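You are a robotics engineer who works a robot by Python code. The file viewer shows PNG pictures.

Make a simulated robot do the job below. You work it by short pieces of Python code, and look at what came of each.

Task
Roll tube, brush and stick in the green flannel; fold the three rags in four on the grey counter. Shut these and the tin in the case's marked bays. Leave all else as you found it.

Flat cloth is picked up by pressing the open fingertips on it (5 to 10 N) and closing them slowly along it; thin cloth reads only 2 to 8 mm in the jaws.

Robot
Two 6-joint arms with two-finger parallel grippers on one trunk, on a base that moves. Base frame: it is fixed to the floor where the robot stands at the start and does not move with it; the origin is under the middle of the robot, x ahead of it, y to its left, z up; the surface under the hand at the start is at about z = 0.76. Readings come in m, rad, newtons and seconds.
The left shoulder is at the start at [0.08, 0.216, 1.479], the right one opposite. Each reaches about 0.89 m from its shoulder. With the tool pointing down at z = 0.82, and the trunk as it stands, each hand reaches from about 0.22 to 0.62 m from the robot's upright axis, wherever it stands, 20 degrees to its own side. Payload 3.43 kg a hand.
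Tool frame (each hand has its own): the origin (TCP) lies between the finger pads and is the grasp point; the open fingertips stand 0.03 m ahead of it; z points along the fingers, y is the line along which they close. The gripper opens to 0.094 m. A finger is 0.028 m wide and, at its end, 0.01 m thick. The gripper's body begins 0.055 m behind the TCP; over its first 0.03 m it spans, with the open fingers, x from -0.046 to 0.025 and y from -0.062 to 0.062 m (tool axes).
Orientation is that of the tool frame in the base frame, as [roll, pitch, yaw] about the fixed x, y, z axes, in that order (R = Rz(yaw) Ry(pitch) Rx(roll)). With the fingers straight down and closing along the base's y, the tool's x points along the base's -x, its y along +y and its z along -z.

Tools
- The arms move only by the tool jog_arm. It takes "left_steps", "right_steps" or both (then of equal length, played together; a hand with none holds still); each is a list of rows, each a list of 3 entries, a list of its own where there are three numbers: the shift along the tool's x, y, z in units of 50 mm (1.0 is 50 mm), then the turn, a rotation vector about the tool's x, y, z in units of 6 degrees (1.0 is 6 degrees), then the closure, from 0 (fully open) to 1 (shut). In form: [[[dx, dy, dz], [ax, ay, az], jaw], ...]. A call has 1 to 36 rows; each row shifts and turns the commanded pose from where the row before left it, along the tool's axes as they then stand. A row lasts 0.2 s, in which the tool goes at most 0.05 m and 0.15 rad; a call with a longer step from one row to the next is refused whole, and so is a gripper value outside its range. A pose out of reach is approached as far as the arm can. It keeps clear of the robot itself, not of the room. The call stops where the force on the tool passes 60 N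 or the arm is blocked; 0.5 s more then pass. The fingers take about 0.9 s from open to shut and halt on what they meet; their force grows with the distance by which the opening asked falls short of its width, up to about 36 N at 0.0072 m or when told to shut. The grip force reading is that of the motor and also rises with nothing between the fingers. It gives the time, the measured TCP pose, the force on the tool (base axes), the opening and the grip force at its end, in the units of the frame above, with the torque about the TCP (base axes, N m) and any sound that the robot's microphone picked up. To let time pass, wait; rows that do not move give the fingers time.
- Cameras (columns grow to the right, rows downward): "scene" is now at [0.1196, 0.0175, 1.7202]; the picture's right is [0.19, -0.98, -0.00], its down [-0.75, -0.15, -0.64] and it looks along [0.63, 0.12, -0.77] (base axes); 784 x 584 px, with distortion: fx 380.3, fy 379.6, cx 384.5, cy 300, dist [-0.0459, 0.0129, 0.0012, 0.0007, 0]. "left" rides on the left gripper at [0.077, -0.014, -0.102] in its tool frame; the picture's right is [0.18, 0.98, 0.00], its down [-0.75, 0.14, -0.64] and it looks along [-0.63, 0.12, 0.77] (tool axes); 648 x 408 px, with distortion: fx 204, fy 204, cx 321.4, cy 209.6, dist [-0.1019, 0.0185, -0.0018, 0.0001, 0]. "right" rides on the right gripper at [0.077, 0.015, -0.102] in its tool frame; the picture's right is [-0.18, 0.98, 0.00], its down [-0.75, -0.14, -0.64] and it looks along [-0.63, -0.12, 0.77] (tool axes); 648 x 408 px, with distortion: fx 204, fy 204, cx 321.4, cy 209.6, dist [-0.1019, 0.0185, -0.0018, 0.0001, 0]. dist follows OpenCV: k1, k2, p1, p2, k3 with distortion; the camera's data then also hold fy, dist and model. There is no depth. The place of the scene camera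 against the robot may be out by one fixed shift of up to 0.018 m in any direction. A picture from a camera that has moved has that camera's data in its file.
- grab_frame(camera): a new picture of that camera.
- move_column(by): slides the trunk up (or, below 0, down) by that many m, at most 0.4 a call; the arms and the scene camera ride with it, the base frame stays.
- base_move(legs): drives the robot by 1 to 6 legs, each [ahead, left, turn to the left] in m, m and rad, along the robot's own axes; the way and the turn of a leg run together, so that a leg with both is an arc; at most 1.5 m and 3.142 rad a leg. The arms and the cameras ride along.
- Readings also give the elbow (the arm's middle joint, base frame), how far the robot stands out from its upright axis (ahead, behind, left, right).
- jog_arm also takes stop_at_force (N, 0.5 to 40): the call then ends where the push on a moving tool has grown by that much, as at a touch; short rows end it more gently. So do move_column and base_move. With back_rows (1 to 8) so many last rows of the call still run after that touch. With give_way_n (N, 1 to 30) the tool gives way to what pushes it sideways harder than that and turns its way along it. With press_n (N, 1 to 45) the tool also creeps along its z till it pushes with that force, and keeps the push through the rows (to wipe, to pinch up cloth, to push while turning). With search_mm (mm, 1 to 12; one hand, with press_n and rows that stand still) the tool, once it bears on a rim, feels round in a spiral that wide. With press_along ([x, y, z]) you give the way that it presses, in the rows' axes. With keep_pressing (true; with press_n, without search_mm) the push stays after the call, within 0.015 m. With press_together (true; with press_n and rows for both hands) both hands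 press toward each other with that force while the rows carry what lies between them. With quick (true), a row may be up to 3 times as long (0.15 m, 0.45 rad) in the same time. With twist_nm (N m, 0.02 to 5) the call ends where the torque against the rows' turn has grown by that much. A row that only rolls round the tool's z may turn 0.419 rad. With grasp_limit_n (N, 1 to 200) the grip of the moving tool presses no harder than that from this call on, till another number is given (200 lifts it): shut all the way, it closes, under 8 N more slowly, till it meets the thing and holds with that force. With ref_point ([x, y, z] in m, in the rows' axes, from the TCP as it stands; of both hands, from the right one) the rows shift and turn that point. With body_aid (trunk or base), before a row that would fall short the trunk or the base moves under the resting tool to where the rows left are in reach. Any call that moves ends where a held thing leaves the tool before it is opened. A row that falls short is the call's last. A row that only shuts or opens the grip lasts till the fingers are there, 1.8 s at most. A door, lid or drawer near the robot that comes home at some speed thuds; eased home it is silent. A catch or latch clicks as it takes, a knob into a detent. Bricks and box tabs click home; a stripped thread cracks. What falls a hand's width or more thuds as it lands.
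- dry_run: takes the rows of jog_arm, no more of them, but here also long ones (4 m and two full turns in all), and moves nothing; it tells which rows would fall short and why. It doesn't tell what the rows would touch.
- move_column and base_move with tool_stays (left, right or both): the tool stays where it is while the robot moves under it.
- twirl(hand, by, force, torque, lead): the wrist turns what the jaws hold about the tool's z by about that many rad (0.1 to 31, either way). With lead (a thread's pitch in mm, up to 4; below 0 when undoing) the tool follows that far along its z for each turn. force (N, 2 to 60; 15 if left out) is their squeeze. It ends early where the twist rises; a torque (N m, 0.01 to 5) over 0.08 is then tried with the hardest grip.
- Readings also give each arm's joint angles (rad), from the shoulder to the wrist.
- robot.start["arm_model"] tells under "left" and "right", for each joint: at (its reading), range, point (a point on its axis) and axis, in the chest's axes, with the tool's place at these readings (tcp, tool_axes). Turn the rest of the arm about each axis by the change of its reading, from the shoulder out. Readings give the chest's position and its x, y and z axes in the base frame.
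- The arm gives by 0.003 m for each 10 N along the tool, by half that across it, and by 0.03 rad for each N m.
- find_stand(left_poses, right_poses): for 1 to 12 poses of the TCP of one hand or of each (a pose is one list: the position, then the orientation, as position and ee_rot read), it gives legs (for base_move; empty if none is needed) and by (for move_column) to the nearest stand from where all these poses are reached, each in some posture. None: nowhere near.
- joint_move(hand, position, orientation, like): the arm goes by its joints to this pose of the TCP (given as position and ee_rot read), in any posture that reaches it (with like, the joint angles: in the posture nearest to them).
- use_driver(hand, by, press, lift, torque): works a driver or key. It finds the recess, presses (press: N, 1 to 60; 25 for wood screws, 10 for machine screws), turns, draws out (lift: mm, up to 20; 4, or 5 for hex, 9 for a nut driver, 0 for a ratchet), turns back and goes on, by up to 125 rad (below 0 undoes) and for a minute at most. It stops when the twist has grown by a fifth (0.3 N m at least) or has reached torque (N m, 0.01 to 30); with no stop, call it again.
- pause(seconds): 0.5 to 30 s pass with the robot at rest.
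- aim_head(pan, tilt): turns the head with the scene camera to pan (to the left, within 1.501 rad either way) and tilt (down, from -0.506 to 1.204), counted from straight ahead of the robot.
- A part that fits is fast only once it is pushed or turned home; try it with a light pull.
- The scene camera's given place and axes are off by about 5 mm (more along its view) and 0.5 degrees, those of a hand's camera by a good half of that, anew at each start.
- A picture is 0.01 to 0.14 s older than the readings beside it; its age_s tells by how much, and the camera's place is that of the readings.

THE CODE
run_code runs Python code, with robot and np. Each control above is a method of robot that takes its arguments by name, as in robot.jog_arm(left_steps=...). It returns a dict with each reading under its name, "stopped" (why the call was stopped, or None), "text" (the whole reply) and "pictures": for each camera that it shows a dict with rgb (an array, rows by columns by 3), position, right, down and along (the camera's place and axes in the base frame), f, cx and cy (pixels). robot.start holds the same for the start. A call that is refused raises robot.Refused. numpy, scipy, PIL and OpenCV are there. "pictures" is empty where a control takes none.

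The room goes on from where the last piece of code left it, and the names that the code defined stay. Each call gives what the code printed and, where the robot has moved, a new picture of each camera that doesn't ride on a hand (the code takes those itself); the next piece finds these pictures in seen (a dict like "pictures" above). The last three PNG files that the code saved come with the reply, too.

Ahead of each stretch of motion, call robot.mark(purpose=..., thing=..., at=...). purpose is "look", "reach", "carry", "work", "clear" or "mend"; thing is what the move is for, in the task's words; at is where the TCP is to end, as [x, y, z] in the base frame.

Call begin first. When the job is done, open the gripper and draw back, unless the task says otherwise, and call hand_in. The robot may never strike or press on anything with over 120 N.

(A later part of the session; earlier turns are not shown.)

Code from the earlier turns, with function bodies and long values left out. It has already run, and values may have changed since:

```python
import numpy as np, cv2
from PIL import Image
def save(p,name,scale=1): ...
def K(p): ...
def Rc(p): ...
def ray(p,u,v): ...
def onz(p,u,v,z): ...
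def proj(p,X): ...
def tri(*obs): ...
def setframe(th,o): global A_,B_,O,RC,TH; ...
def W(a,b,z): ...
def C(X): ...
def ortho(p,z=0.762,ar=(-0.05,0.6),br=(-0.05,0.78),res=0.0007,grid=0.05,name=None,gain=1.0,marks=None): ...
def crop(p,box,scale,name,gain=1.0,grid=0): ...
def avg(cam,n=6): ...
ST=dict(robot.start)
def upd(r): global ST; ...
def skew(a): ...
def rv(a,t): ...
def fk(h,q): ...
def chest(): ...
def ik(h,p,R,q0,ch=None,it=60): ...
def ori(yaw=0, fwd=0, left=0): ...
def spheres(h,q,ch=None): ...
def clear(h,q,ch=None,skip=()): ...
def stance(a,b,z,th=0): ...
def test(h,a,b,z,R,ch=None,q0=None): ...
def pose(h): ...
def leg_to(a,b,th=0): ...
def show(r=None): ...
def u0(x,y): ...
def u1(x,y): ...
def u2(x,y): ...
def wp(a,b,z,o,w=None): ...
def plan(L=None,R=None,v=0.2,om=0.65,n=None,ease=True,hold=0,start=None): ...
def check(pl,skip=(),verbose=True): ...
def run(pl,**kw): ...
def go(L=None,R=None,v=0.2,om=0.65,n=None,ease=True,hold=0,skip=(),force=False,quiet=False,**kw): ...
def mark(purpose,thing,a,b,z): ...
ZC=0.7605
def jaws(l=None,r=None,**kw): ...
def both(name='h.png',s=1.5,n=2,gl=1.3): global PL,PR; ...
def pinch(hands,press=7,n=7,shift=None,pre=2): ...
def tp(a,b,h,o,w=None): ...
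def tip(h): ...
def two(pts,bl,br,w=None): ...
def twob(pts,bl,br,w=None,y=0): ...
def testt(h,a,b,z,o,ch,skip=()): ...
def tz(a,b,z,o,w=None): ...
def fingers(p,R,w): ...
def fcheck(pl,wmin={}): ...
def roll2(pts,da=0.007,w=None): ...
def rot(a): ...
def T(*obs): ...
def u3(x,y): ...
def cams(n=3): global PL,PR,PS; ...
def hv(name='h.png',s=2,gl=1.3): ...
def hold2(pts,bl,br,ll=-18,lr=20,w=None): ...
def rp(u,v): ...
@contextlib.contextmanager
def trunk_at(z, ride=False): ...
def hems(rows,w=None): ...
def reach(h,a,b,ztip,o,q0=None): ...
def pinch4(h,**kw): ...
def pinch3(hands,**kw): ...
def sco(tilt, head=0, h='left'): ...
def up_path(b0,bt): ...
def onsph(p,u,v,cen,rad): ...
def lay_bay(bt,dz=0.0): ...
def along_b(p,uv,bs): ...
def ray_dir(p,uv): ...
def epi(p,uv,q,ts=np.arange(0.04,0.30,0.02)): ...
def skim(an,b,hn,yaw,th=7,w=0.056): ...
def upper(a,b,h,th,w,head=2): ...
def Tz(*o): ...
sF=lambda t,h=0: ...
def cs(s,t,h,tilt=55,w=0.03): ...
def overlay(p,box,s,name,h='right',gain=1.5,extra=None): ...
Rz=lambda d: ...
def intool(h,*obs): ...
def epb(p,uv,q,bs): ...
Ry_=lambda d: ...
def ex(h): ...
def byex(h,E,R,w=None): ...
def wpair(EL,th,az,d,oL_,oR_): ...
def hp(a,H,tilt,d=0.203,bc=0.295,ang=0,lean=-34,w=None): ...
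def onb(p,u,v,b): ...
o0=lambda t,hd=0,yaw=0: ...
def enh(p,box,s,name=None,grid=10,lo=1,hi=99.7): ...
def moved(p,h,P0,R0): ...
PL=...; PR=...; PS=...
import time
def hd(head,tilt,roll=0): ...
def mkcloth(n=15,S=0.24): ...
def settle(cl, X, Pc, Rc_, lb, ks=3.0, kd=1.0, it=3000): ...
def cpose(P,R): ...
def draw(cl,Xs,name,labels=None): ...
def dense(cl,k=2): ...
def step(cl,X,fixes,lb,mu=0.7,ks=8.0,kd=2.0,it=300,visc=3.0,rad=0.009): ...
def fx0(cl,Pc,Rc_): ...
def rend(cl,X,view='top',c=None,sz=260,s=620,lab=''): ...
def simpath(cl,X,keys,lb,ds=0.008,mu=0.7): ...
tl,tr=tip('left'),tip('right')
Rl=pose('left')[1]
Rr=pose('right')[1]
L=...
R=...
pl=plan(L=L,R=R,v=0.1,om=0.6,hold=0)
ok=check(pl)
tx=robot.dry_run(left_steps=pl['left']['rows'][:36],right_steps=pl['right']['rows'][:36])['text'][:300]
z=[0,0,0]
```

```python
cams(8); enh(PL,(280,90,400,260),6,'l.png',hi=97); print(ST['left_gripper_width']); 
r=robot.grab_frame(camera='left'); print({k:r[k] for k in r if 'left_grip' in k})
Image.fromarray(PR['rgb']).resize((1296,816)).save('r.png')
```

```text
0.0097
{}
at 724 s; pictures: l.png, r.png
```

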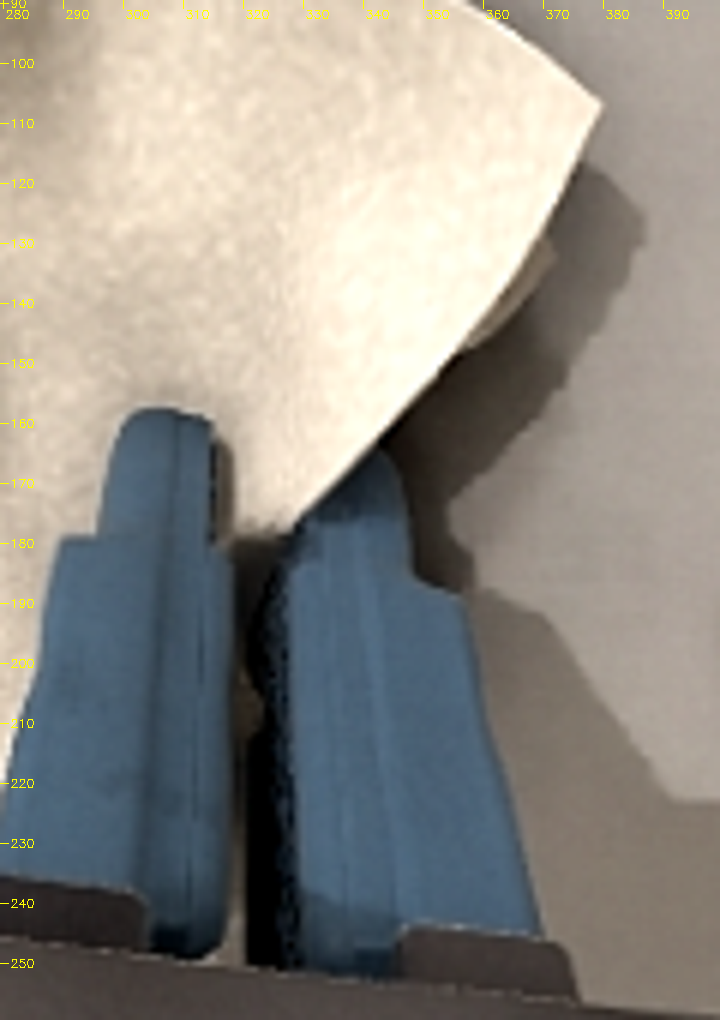

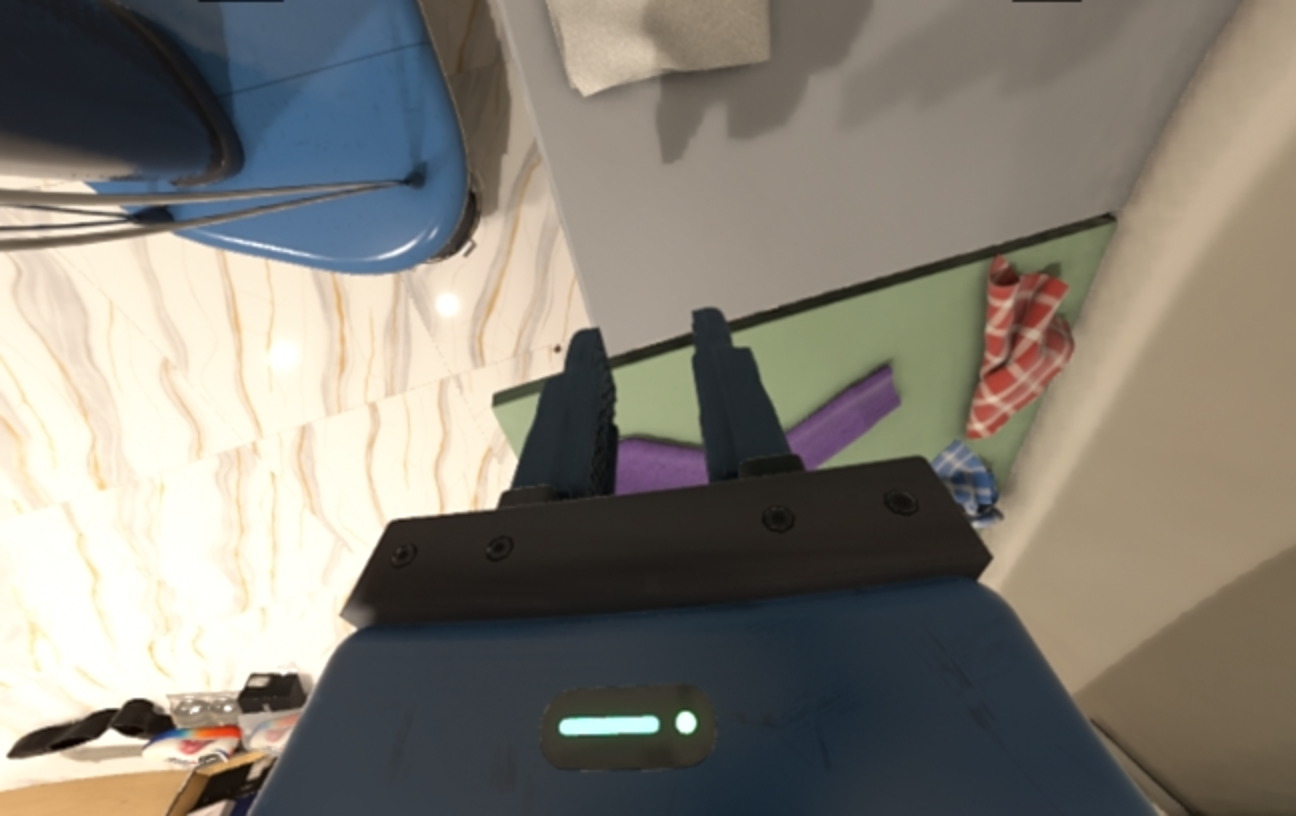

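```python
mark('carry','white rag',0.092,0.352,ZC+0.165)
go(L=[tp(0.087,0.36,0.045,(0,0,-2)),tp(0.092,0.352,0.135,(-16,2,0))],v=0.1,hold=1)
cams(4); enh(PL,(200,40,460,260),4,'l.png'); enh(PS,(310,370,470,480),6,'s.png')
```

```text
left rows 9 ikerr 0.0001@8 clear (0.068, 'fore-shelf', 6) dq 0.09 qend [-0.5   0.06  1.59 -0.02 -1.62  0.22]
arm-arm (0.14, 'body', 'cam', 8)
t=726.2 stopped=None
 left C=[0.091  0.3527 0.9226] w=0.0098 gf=33.7 F=[-0.7 -0.1 -0.9]
 right C=[0.0113 0.0683 0.9304] w=0.0307 gf=0.2 F=[-1.1  0.6 -0.9]
 chest [-0.328  0.316  1.503]
 left joints allow a turn about the tool's z of: [3.142, -2.793]
at 727 s; pictures: scene, l.png, s.png
```

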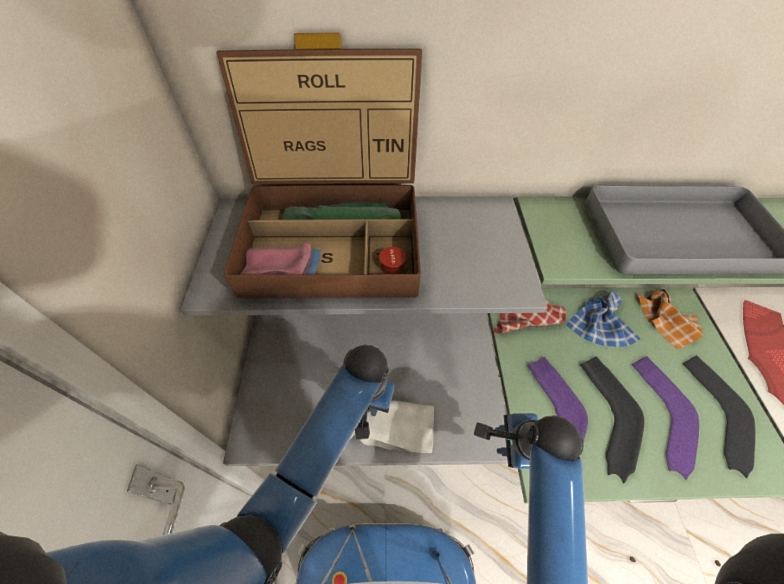

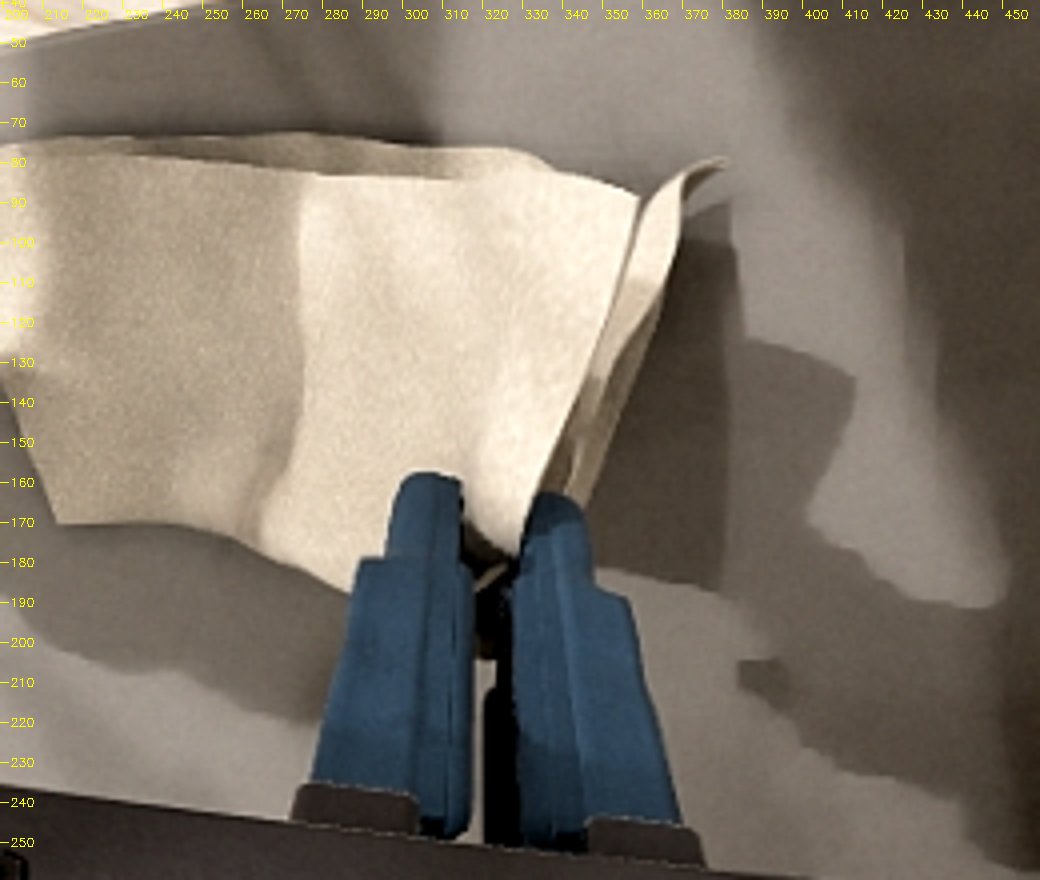

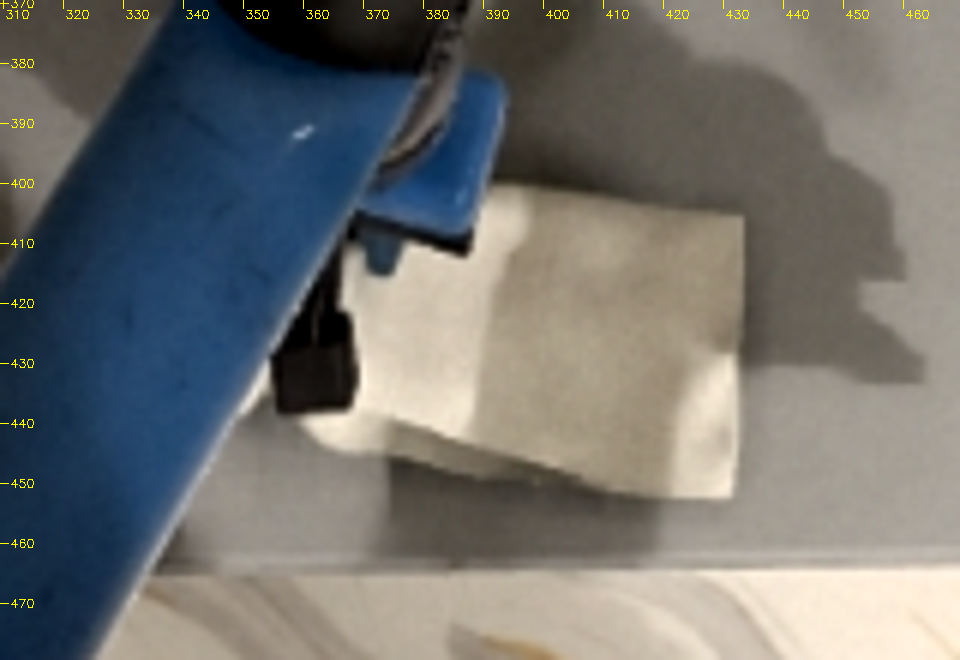

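```python
mark('carry','white rag',0.11,0.41,ZC+0.267)
go(L=[tp(0.108,0.385,0.212,(-56,8,0)),tp(0.118,0.41,0.238,(-90,13,0))],v=0.12,om=0.55,hold=2)
time.sleep(1.5); cams(4); enh(PL,(230,60,420,260),5,'l.png'); enh(PS,(290,340,430,450),7,'s.png')
```

```text
left rows 15 ikerr 0.0000@13 clear (0.033, 'body-shelf', 8) dq 0.12 qend [-0.37 -0.02  1.99 -0.08 -1.75 -1.22]
arm-arm (0.141, 'body', 'cam', 0)
t=729.8 stopped=None
 left C=[0.1109 0.4089 1.028 ] w=0.0096 gf=33.3 F=[-1.4  1.1  0.1]
 right C=[0.0113 0.0684 0.9304] w=0.0307 gf=0.0 F=[-1.2  0.7 -0.9]
 chest [-0.328  0.317  1.503]
 left joints allow a turn about the tool's z of: [1.745, -4.189]
at 731 s; pictures: scene, l.png, s.png
```

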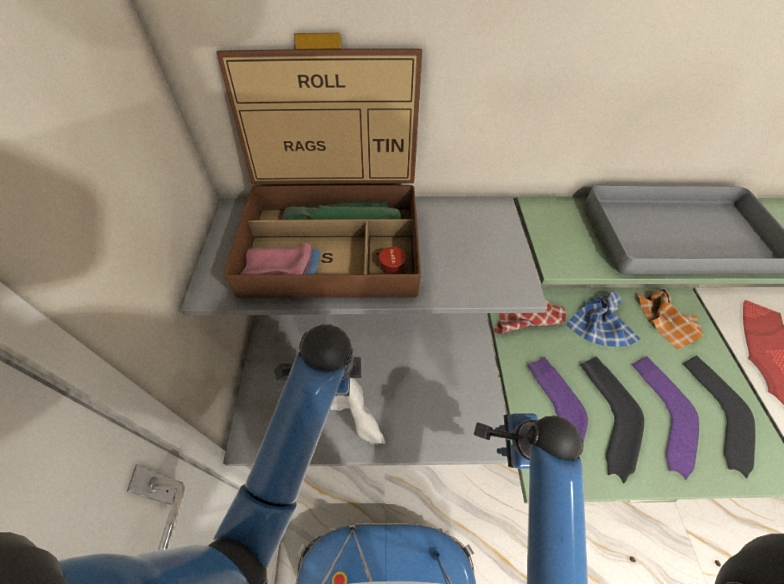

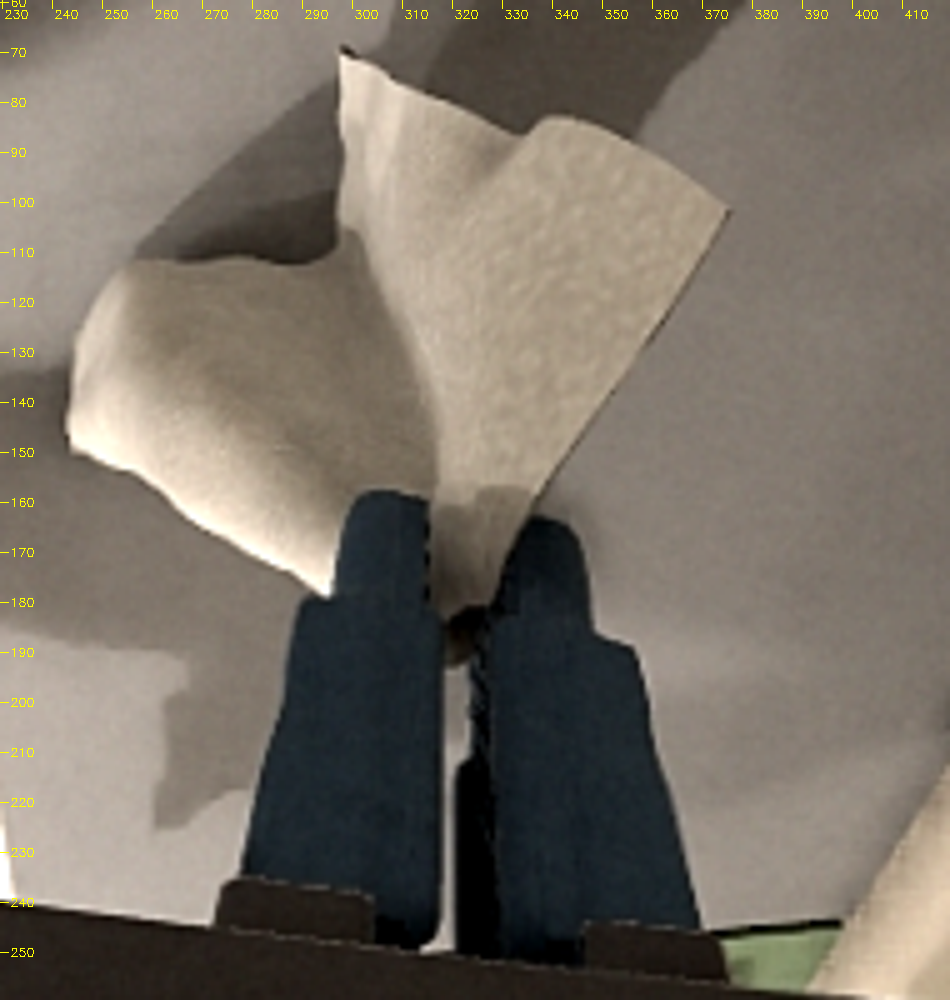

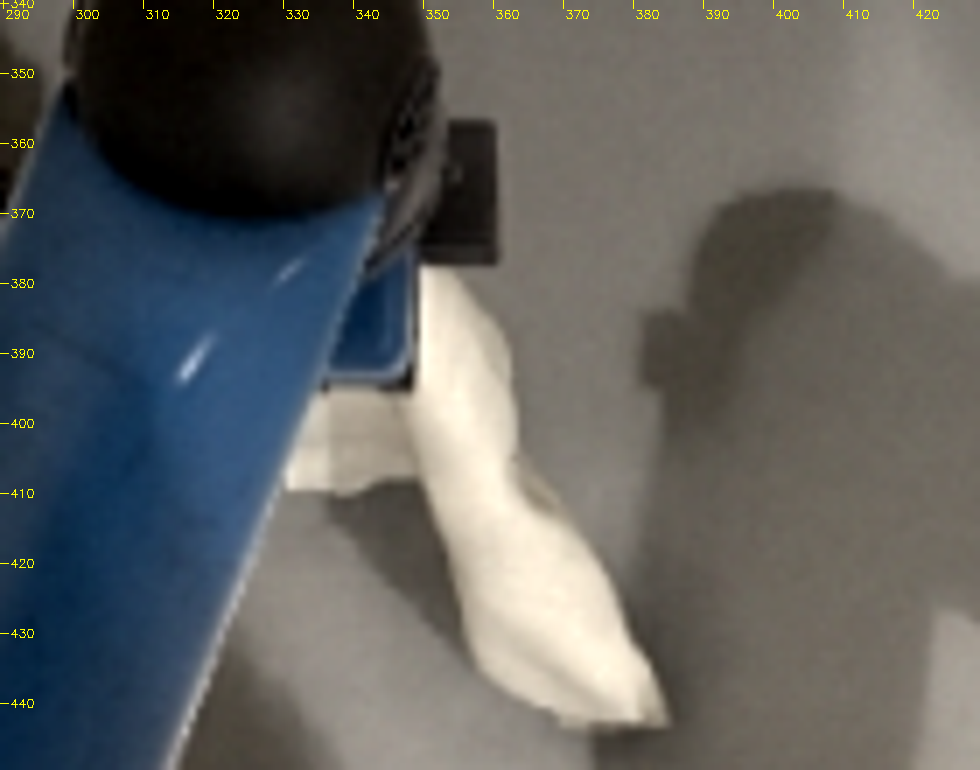

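```python
cams(8)
print('tipD',T((PL,243,149),(PS,384,443)))
print('x',T((PL,256,112),(PS,358,436)))
print('B',T((PL,298,69),(PS,330,409)))
print('y',T((PL,297,110),(PS,349,408)))
for uv in((376,101),(298,69),(256,112),(243,149),(297,110),(335,86)):
    o,d=ray(PL,*uv); print(uv)
    for t in(0.15,0.2,0.25,0.3,0.35,0.39):
        X=o+d/np.linalg.norm(d)*t; print('   ',(C(X)-[0,0,ZC]).round(3),'r %.3f'%np.linalg.norm(C(X)-[0,0,ZC]-tip('left')),proj(PS,X)[0].round(0))
enh(PS,(320,365,400,455),11,'s.png',grid=5); enh(PL,(235,60,385,200),7,'l.png',lo=30)
```

```text
tipD (array([0.044, 0.318, 0.006]), [0.0003, 0.0003])
x (array([ 0.065,  0.383, -0.003]), [0.0014, 0.0014])
B (array([0.123, 0.457, 0.026]), [0.0002, 0.0002])
y (array([0.124, 0.405, 0.041]), [0.0029, 0.0029])
(376, 101)
    [0.145 0.465 0.234] r 0.063 [315. 366.]
    [0.169 0.458 0.19 ] r 0.086 [322. 365.]
    [0.193 0.451 0.147] r 0.126 [329. 364.]
    [0.216 0.445 0.103] r 0.171 [334. 363.]
    [0.24  0.438 0.06 ] r 0.218 [339. 362.]
    [0.259 0.432 0.025] r 0.257 [343. 361.]
(298, 69)
    [0.096 0.473 0.216] r 0.071 [310. 391.]
    [0.103 0.469 0.167] r 0.094 [316. 396.]
    [0.11  0.464 0.117] r 0.133 [321. 401.]
    [0.117 0.46  0.068] r 0.178 [326. 406.]
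    [0.124 0.456 0.019] r 0.225 [330. 410.]
    [ 0.13   0.453 -0.021] r 0.263 [334. 413.]
(256, 112)
    [0.071 0.445 0.22 ] r 0.062 [322. 402.]
    [0.07  0.431 0.172] r 0.085 [332. 410.]
    [0.069 0.418 0.123] r 0.125 [340. 418.]
    [0.068 0.404 0.075] r 0.171 [348. 425.]
    [0.066 0.39  0.027] r 0.218 [355. 431.]
    [ 0.066  0.38  -0.011] r 0.257 [360. 436.]
(243, 149)
    [0.063 0.422 0.228] r 0.058 [333. 404.]
    [0.059 0.401 0.183] r 0.081 [345. 413.]
    [0.055 0.38  0.138] r 0.122 [356. 422.]
    [0.051 0.359 0.093] r 0.168 [366. 430.]
    [0.047 0.338 0.048] r 0.215 [376. 437.]
    [0.044 0.321 0.012] r 0.254 [383. 442.]
(297, 110)
    [0.097 0.449 0.22 ] r 0.048 [322. 389.]
    [0.105 0.437 0.172] r 0.073 [330. 394.]
    [0.113 0.425 0.125] r 0.115 [338. 399.]
    [0.121 0.413 0.077] r 0.162 [345. 403.]
    [0.128 0.401 0.029] r 0.210 [352. 407.]
    [ 0.135  0.391 -0.01 ] r 0.249 [357. 410.]
(335, 86)
    [0.12  0.468 0.222] r 0.061 [314. 379.]
    [0.135 0.462 0.175] r 0.084 [320. 381.]
    [0.15  0.456 0.128] r 0.124 [326. 383.]
    [0.165 0.45  0.08 ] r 0.170 [331. 385.]
    [0.18  0.444 0.033] r 0.217 [336. 387.]
    [ 0.192  0.439 -0.005] r 0.256 [340. 388.]
at 731 s; pictures: s.png, l.png
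```

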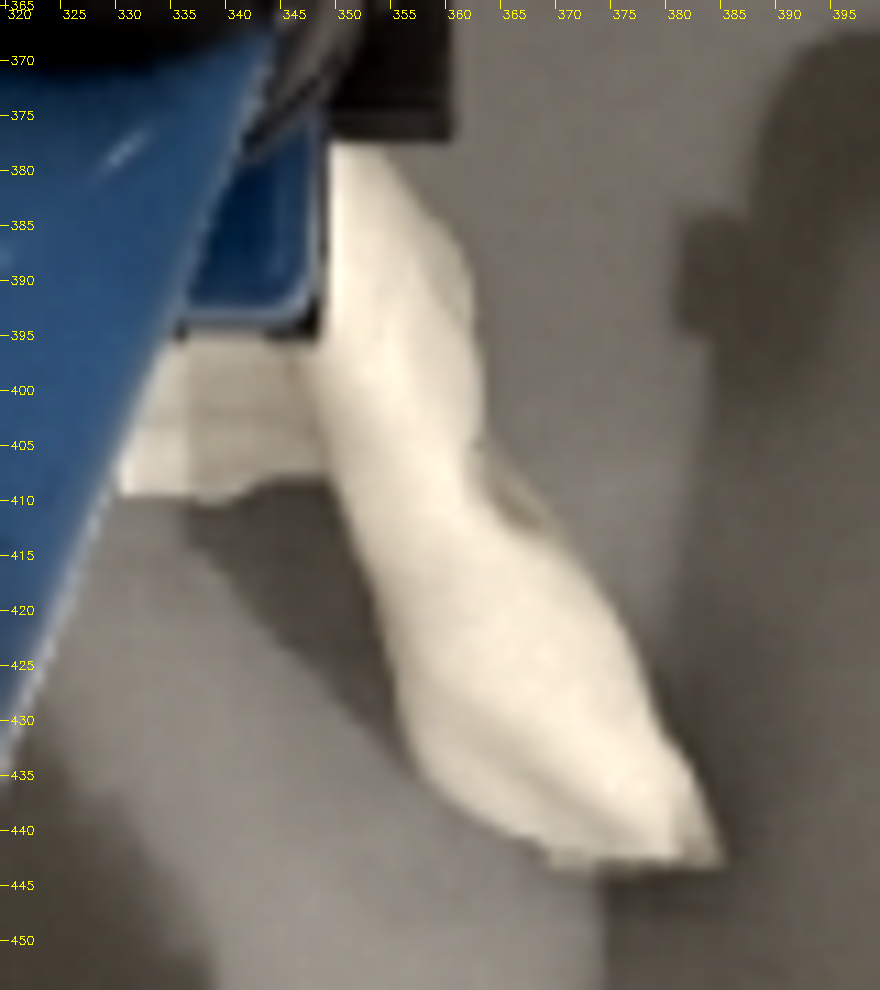

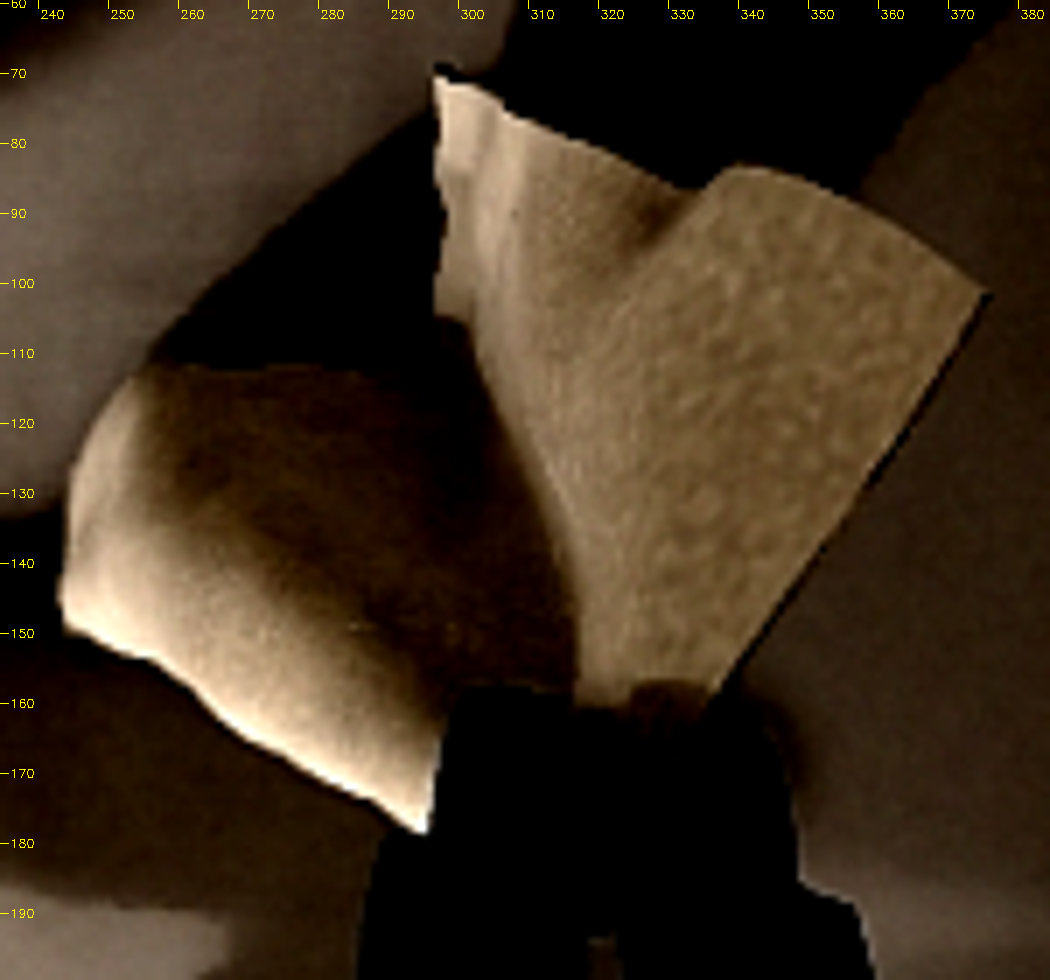

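```python
mark('mend','white rag',0.115,0.225,ZC+0.105)
pl=plan(R=[tp(0.06,0.15,0.125,(-90,8,40),0.036),tp(0.115,0.255,0.095,(-90,0,72),0.04)],v=0.15,om=0.6,hold=1); ok=check(pl); tx=robot.dry_run(right_steps=pl['right']['rows'][:36])['text'][:300]; print(ok,tx)
if ok and 'every row' in tx:
    run(pl); show(); cams(5)
    Image.fromarray(PR['rgb']).resize((1296,816)).save('r.png'); enh(PS,(320,365,430,455),9,'s.png',grid=5)
```

```text
right rows 13 ikerr 0.0000@9 clear (0.081, 'body-counter', 12) dq 0.29 qend [ 0.19  0.42  0.32  1.22 -1.46  0.73]
arm-arm (0.205, 'body', 'cam', 0)
True every row is in reach
t=734.5 stopped=None
 left C=[0.1104 0.4088 1.0285] w=0.0096 gf=34.1 F=[-0.7  0.9  1.6]
 right C=[0.114  0.2267 0.8646] w=0.0407 gf=0.0 F=[-5.1 -1.4 -0.7]
 chest [-0.328  0.316  1.503]
 right joints allow a turn about the tool's z of: [2.269, -3.665]
at 735 s; pictures: scene, r.png, s.png
```

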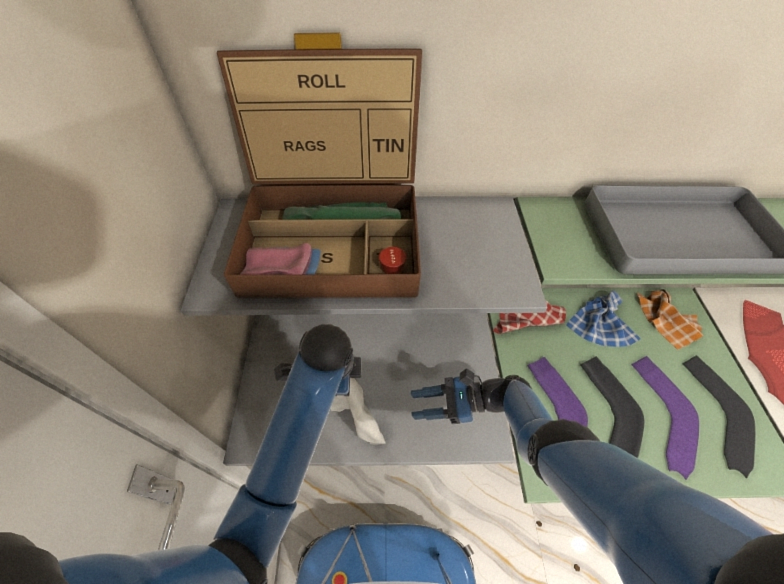

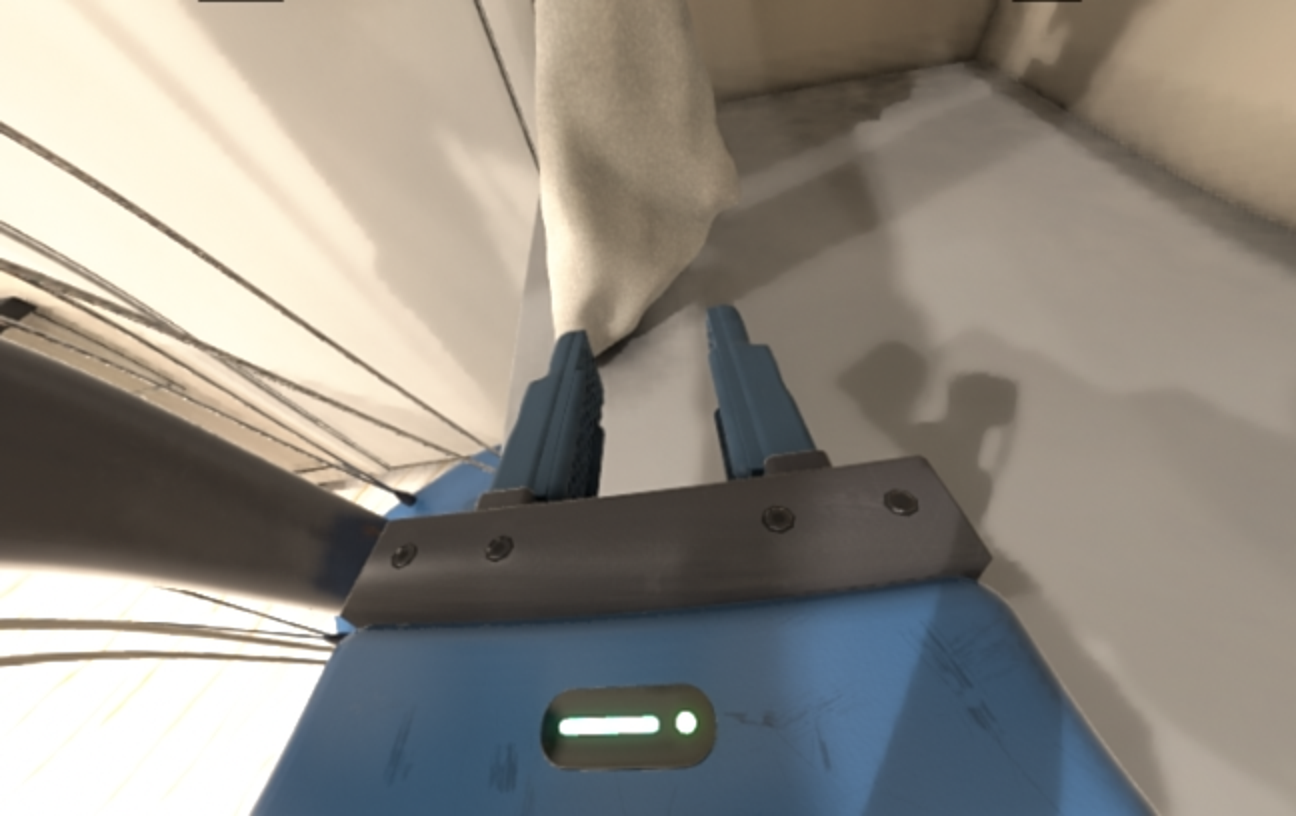

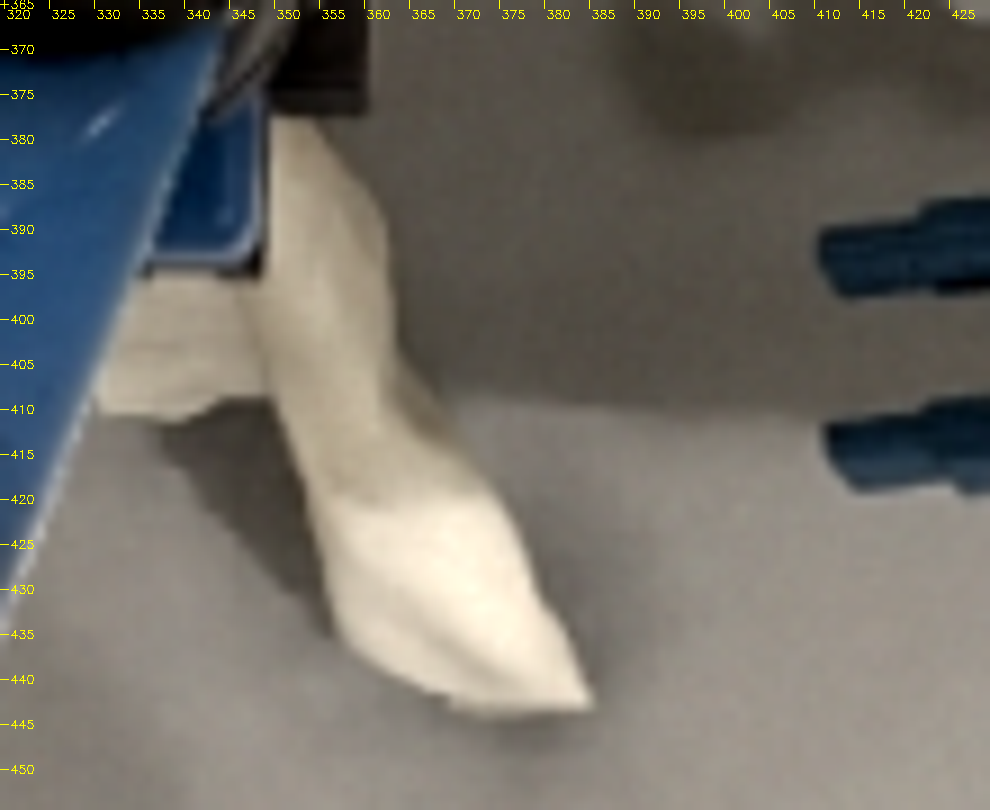

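```python
cams(8); enh(PR,(255,0,390,200),5.5,'r.png',lo=10)
for uv in((368,100),(366,85),(356,110),(350,128),(320,163)):
    o,d=ray(PR,*uv); print(uv)
    for t in(0.22,0.25,0.28,0.31,0.34):
        X=o+d/np.linalg.norm(d)*t; print('   ',(C(X)-[0,0,ZC]).round(3),'r %.3f'%np.linalg.norm(C(X)-[0,0,ZC]-tip('left')),proj(PS,X)[0].round(0),proj(PL,X)[0].round(0))
```

```text
(368, 100)
    [0.166 0.34  0.096] r 0.166 [375. 383.] [322. 167.]
    [0.171 0.365 0.081] r 0.172 [365. 383.] [326. 147.]
    [0.175 0.39  0.066] r 0.184 [356. 384.] [330. 128.]
    [0.18  0.416 0.05 ] r 0.199 [346. 384.] [334. 108.]
    [0.185 0.441 0.035] r 0.217 [337. 385.] [338.  89.]
(366, 85)
    [0.165 0.346 0.108] r 0.153 [372. 381.] [324. 167.]
    [0.17  0.373 0.094] r 0.158 [362. 381.] [329. 146.]
    [0.175 0.399 0.08 ] r 0.169 [352. 382.] [333. 126.]
    [0.18  0.425 0.066] r 0.184 [342. 382.] [338. 105.]
    [0.184 0.451 0.053] r 0.202 [333. 383.] [342.  84.]
(356, 110)
    [0.153 0.338 0.089] r 0.169 [376. 388.] [313. 165.]
    [0.157 0.363 0.073] r 0.177 [366. 390.] [316. 146.]
    [0.16  0.387 0.057] r 0.188 [357. 391.] [319. 127.]
    [0.163 0.412 0.041] r 0.204 [348. 392.] [321. 107.]
    [0.166 0.437 0.024] r 0.222 [339. 393.] [324.  88.]
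(350, 128)
    [0.145 0.329 0.076] r 0.183 [380. 394.] [306. 166.]
    [0.148 0.353 0.058] r 0.192 [370. 395.] [308. 147.]
    [0.15  0.377 0.04 ] r 0.204 [361. 397.] [309. 129.]
    [0.152 0.4   0.022] r 0.220 [352. 399.] [311. 111.]
    [0.154 0.424 0.004] r 0.238 [344. 401.] [312.  93.]
(320, 163)
    [0.11  0.309 0.054] r 0.210 [388. 411.] [282. 169.]
    [0.107 0.331 0.033] r 0.220 [379. 415.] [280. 152.]
    [0.104 0.352 0.012] r 0.234 [371. 418.] [278. 135.]
    [ 0.101  0.373 -0.009] r 0.251 [363. 422.] [277. 119.]
    [ 0.099  0.394 -0.03 ] r 0.270 [355. 426.] [275. 103.]
at 735 s; pictures: r.png
```

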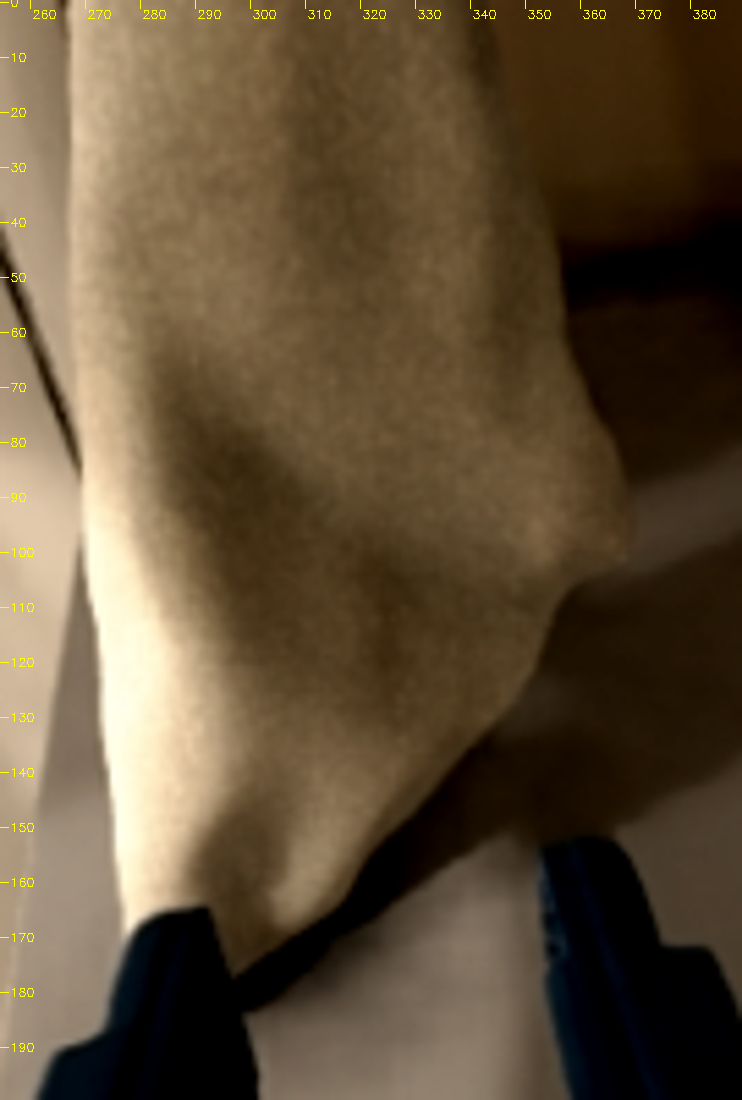

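```python
mark('mend','white rag',0.09,0.41,ZC+0.335)
pl=plan(L=[tp(0.105,0.41,0.285,(-110,16,0)),tp(0.095,0.41,0.305,(-172,17,0))],R=[tp(0.10,0.25,0.12,(-90,0,74),0.04),tp(0.08,0.255,0.14,(-90,0,76),0.04)],v=0.1,om=0.5,hold=2); ok=check(pl); tx=robot.dry_run(left_steps=pl['left']['rows'],right_steps=pl['right']['rows'][:36])['text'][:300]; print(ok,tx)
if ok and 'every row' in tx:
    run(pl); show(); time.sleep(2); cams(5)
    enh(PR,(230,0,420,260),4,'r.png'); enh(PS,(300,350,430,470),8,'s.png',grid=5); enh(PL,(220,40,420,260),4.5,'l.png')
```

```text
left rows 18 ikerr 0.0001@5 clear (0.04, 'body-shelf', 0) dq 0.10 qend [-0.42 -0.05  2.23 -0.13 -1.9  -2.64]
right rows 18 ikerr 0.0001@5 clear (0.081, 'body-counter', 0) dq 0.13 qend [ 0.22  0.12  0.93  1.25 -1.64  1.01]
arm-arm (0.221, 'body', 'cam', 0)
True every row is in reach
t=738.3 stopped=None
 left C=[0.0874 0.4103 1.0942] w=0.0089 gf=31.0 F=[0.3 1.4 2.3]
 right C=[0.0809 0.2255 0.9075] w=0.0407 gf=0.0 F=[-4.2 -1.2 -1.2]
 chest [-0.327  0.316  1.503]
 left joints allow a turn about the tool's z of: [0.349, -5.585]
 right joints allow a turn about the tool's z of: [1.92, -4.014]
at 739 s; pictures: scene, r.png, s.png, l.png
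```

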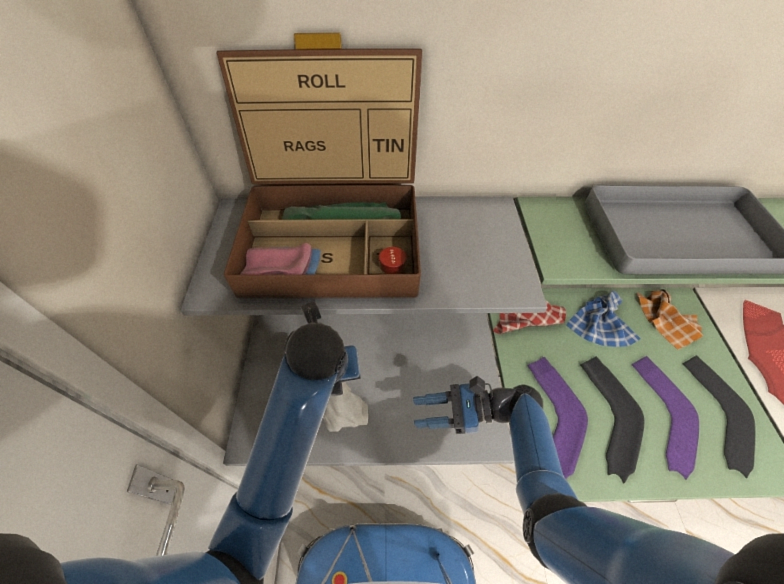

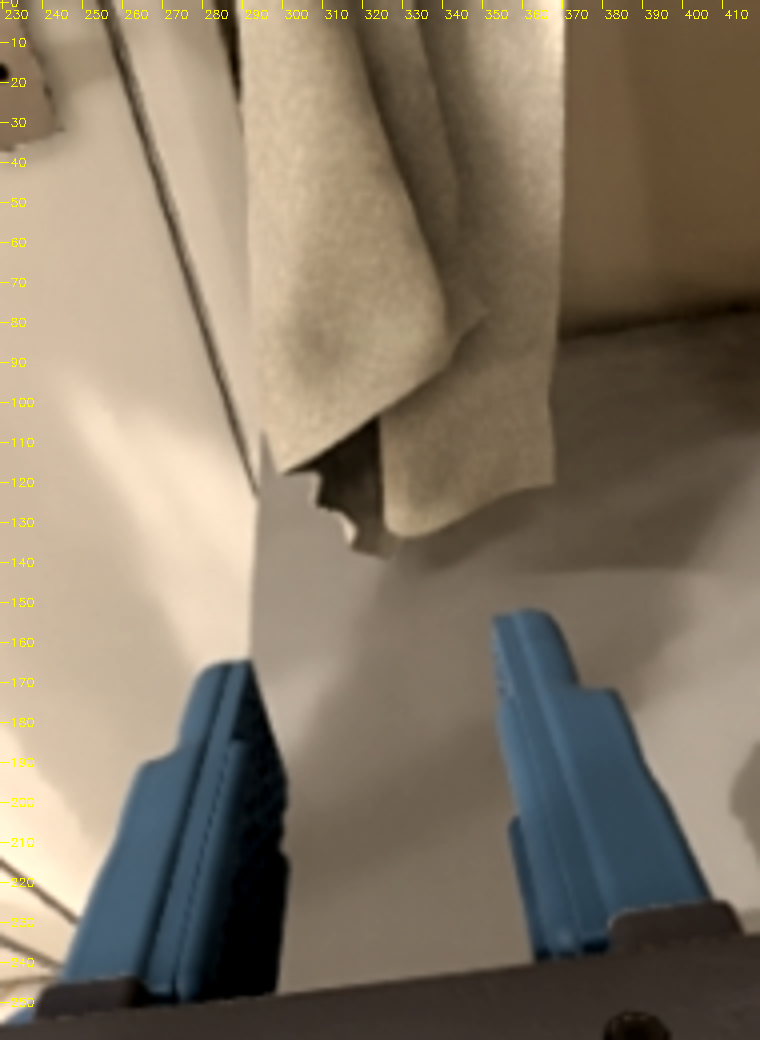

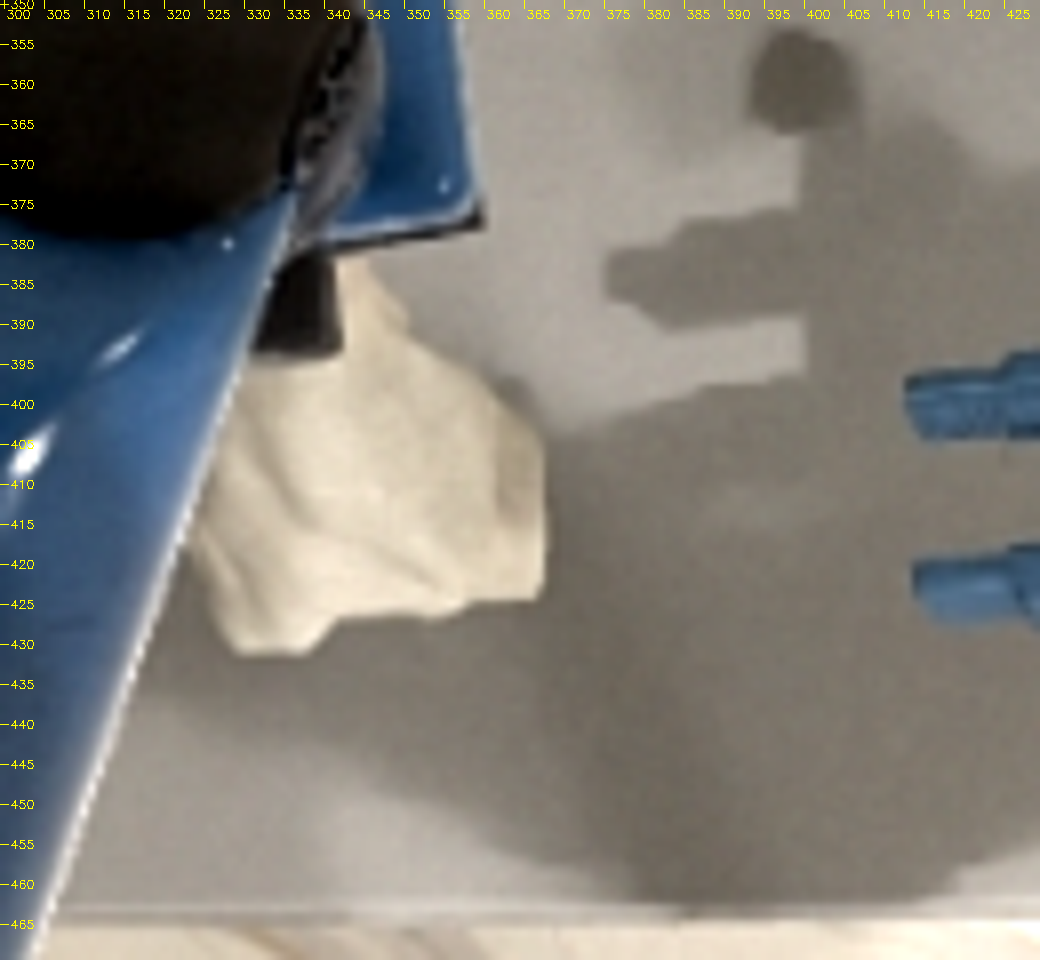

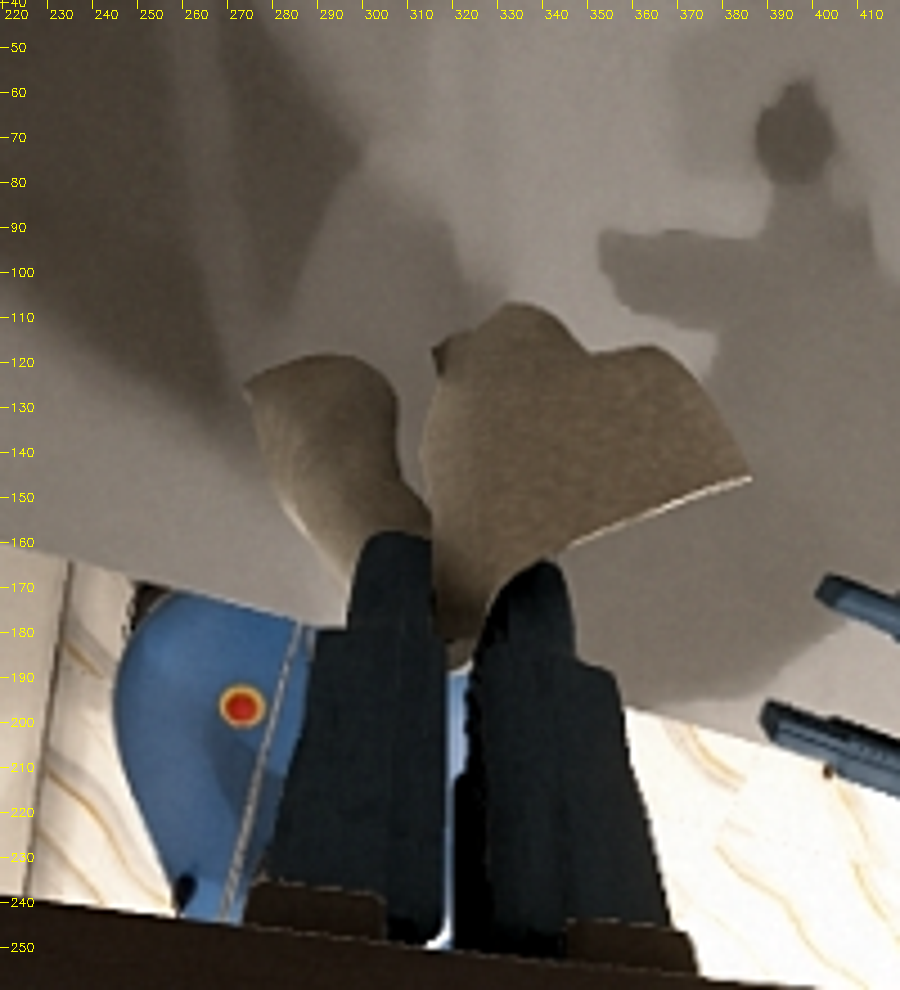

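```python
cams(8)
for uv in((351,77),(341,88),(298,117),(367,120),(328,133),(326,138)):
    o,d=ray(PR,*uv); print(uv)
    for t in(0.24,0.26,0.28,0.30,0.32,0.34):
        X=o+d/np.linalg.norm(d)*t; print('   ',(C(X)-[0,0,ZC]).round(3),'r %.3f'%np.linalg.norm(C(X)-[0,0,ZC]-tip('left')),proj(PS,X)[0].round(0),proj(PL,X)[0].round(0))
enh(PR,(280,0,380,145),7,'r.png',lo=20,grid=5); enh(PS,(335,375,380,435),16,'s.png',grid=5,lo=30)
```

```text
(351, 77)
    [0.12  0.368 0.161] r 0.152 [362. 390.] [345. 143.]
    [0.123 0.387 0.154] r 0.155 [354. 390.] [332. 137.]
    [0.125 0.405 0.147] r 0.161 [346. 391.] [320. 131.]
    [0.127 0.424 0.14 ] r 0.169 [338. 391.] [308. 125.]
    [0.129 0.442 0.132] r 0.178 [331. 391.] [296. 120.]
    [0.131 0.461 0.125] r 0.190 [323. 391.] [284. 114.]
(341, 88)
    [0.109 0.366 0.153] r 0.159 [363. 396.] [343. 150.]
    [0.11  0.384 0.145] r 0.163 [355. 397.] [330. 145.]
    [0.111 0.403 0.137] r 0.169 [347. 398.] [318. 140.]
    [0.112 0.421 0.13 ] r 0.177 [340. 398.] [306. 135.]
    [0.114 0.439 0.122] r 0.186 [332. 399.] [295. 130.]
    [0.115 0.458 0.114] r 0.198 [325. 400.] [284. 126.]
(298, 117)
    [0.059 0.355 0.136] r 0.181 [367. 420.] [336. 181.]
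    [0.056 0.373 0.127] r 0.186 [360. 423.] [325. 178.]
    [0.053 0.39  0.118] r 0.193 [352. 426.] [314. 176.]
    [0.05  0.408 0.109] r 0.202 [344. 428.] [303. 173.]
    [0.047 0.425 0.099] r 0.212 [337. 431.] [293. 171.]
    [0.044 0.443 0.09 ] r 0.223 [330. 433.] [283. 168.]
(367, 120)
    [0.132 0.347 0.122] r 0.197 [372. 392.] [355. 137.]
    [0.135 0.364 0.112] r 0.202 [365. 392.] [344. 132.]
    [0.138 0.381 0.102] r 0.210 [358. 393.] [334. 126.]
    [0.141 0.398 0.091] r 0.219 [351. 393.] [324. 121.]
    [0.144 0.415 0.081] r 0.229 [345. 393.] [315. 116.]
    [0.147 0.432 0.071] r 0.241 [339. 394.] [305. 111.]
(328, 133)
    [0.088 0.346 0.115] r 0.200 [372. 411.] [345. 163.]
    [0.088 0.363 0.105] r 0.206 [365. 413.] [334. 159.]
    [0.087 0.38  0.094] r 0.214 [358. 414.] [324. 156.]
    [0.086 0.397 0.083] r 0.223 [351. 416.] [315. 152.]
    [0.086 0.413 0.072] r 0.233 [344. 418.] [305. 149.]
    [0.085 0.43  0.061] r 0.245 [338. 420.] [296. 146.]
(326, 138)
    [0.085 0.343 0.111] r 0.205 [373. 413.] [345. 165.]
    [0.084 0.36  0.1  ] r 0.211 [366. 415.] [335. 161.]
    [0.083 0.376 0.089] r 0.219 [359. 417.] [325. 158.]
    [0.082 0.393 0.078] r 0.228 [353. 418.] [316. 154.]
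    [0.082 0.41  0.067] r 0.239 [346. 420.] [307. 151.]
    [0.081 0.426 0.055] r 0.251 [340. 422.] [298. 148.]
at 739 s; pictures: r.png, s.png
```

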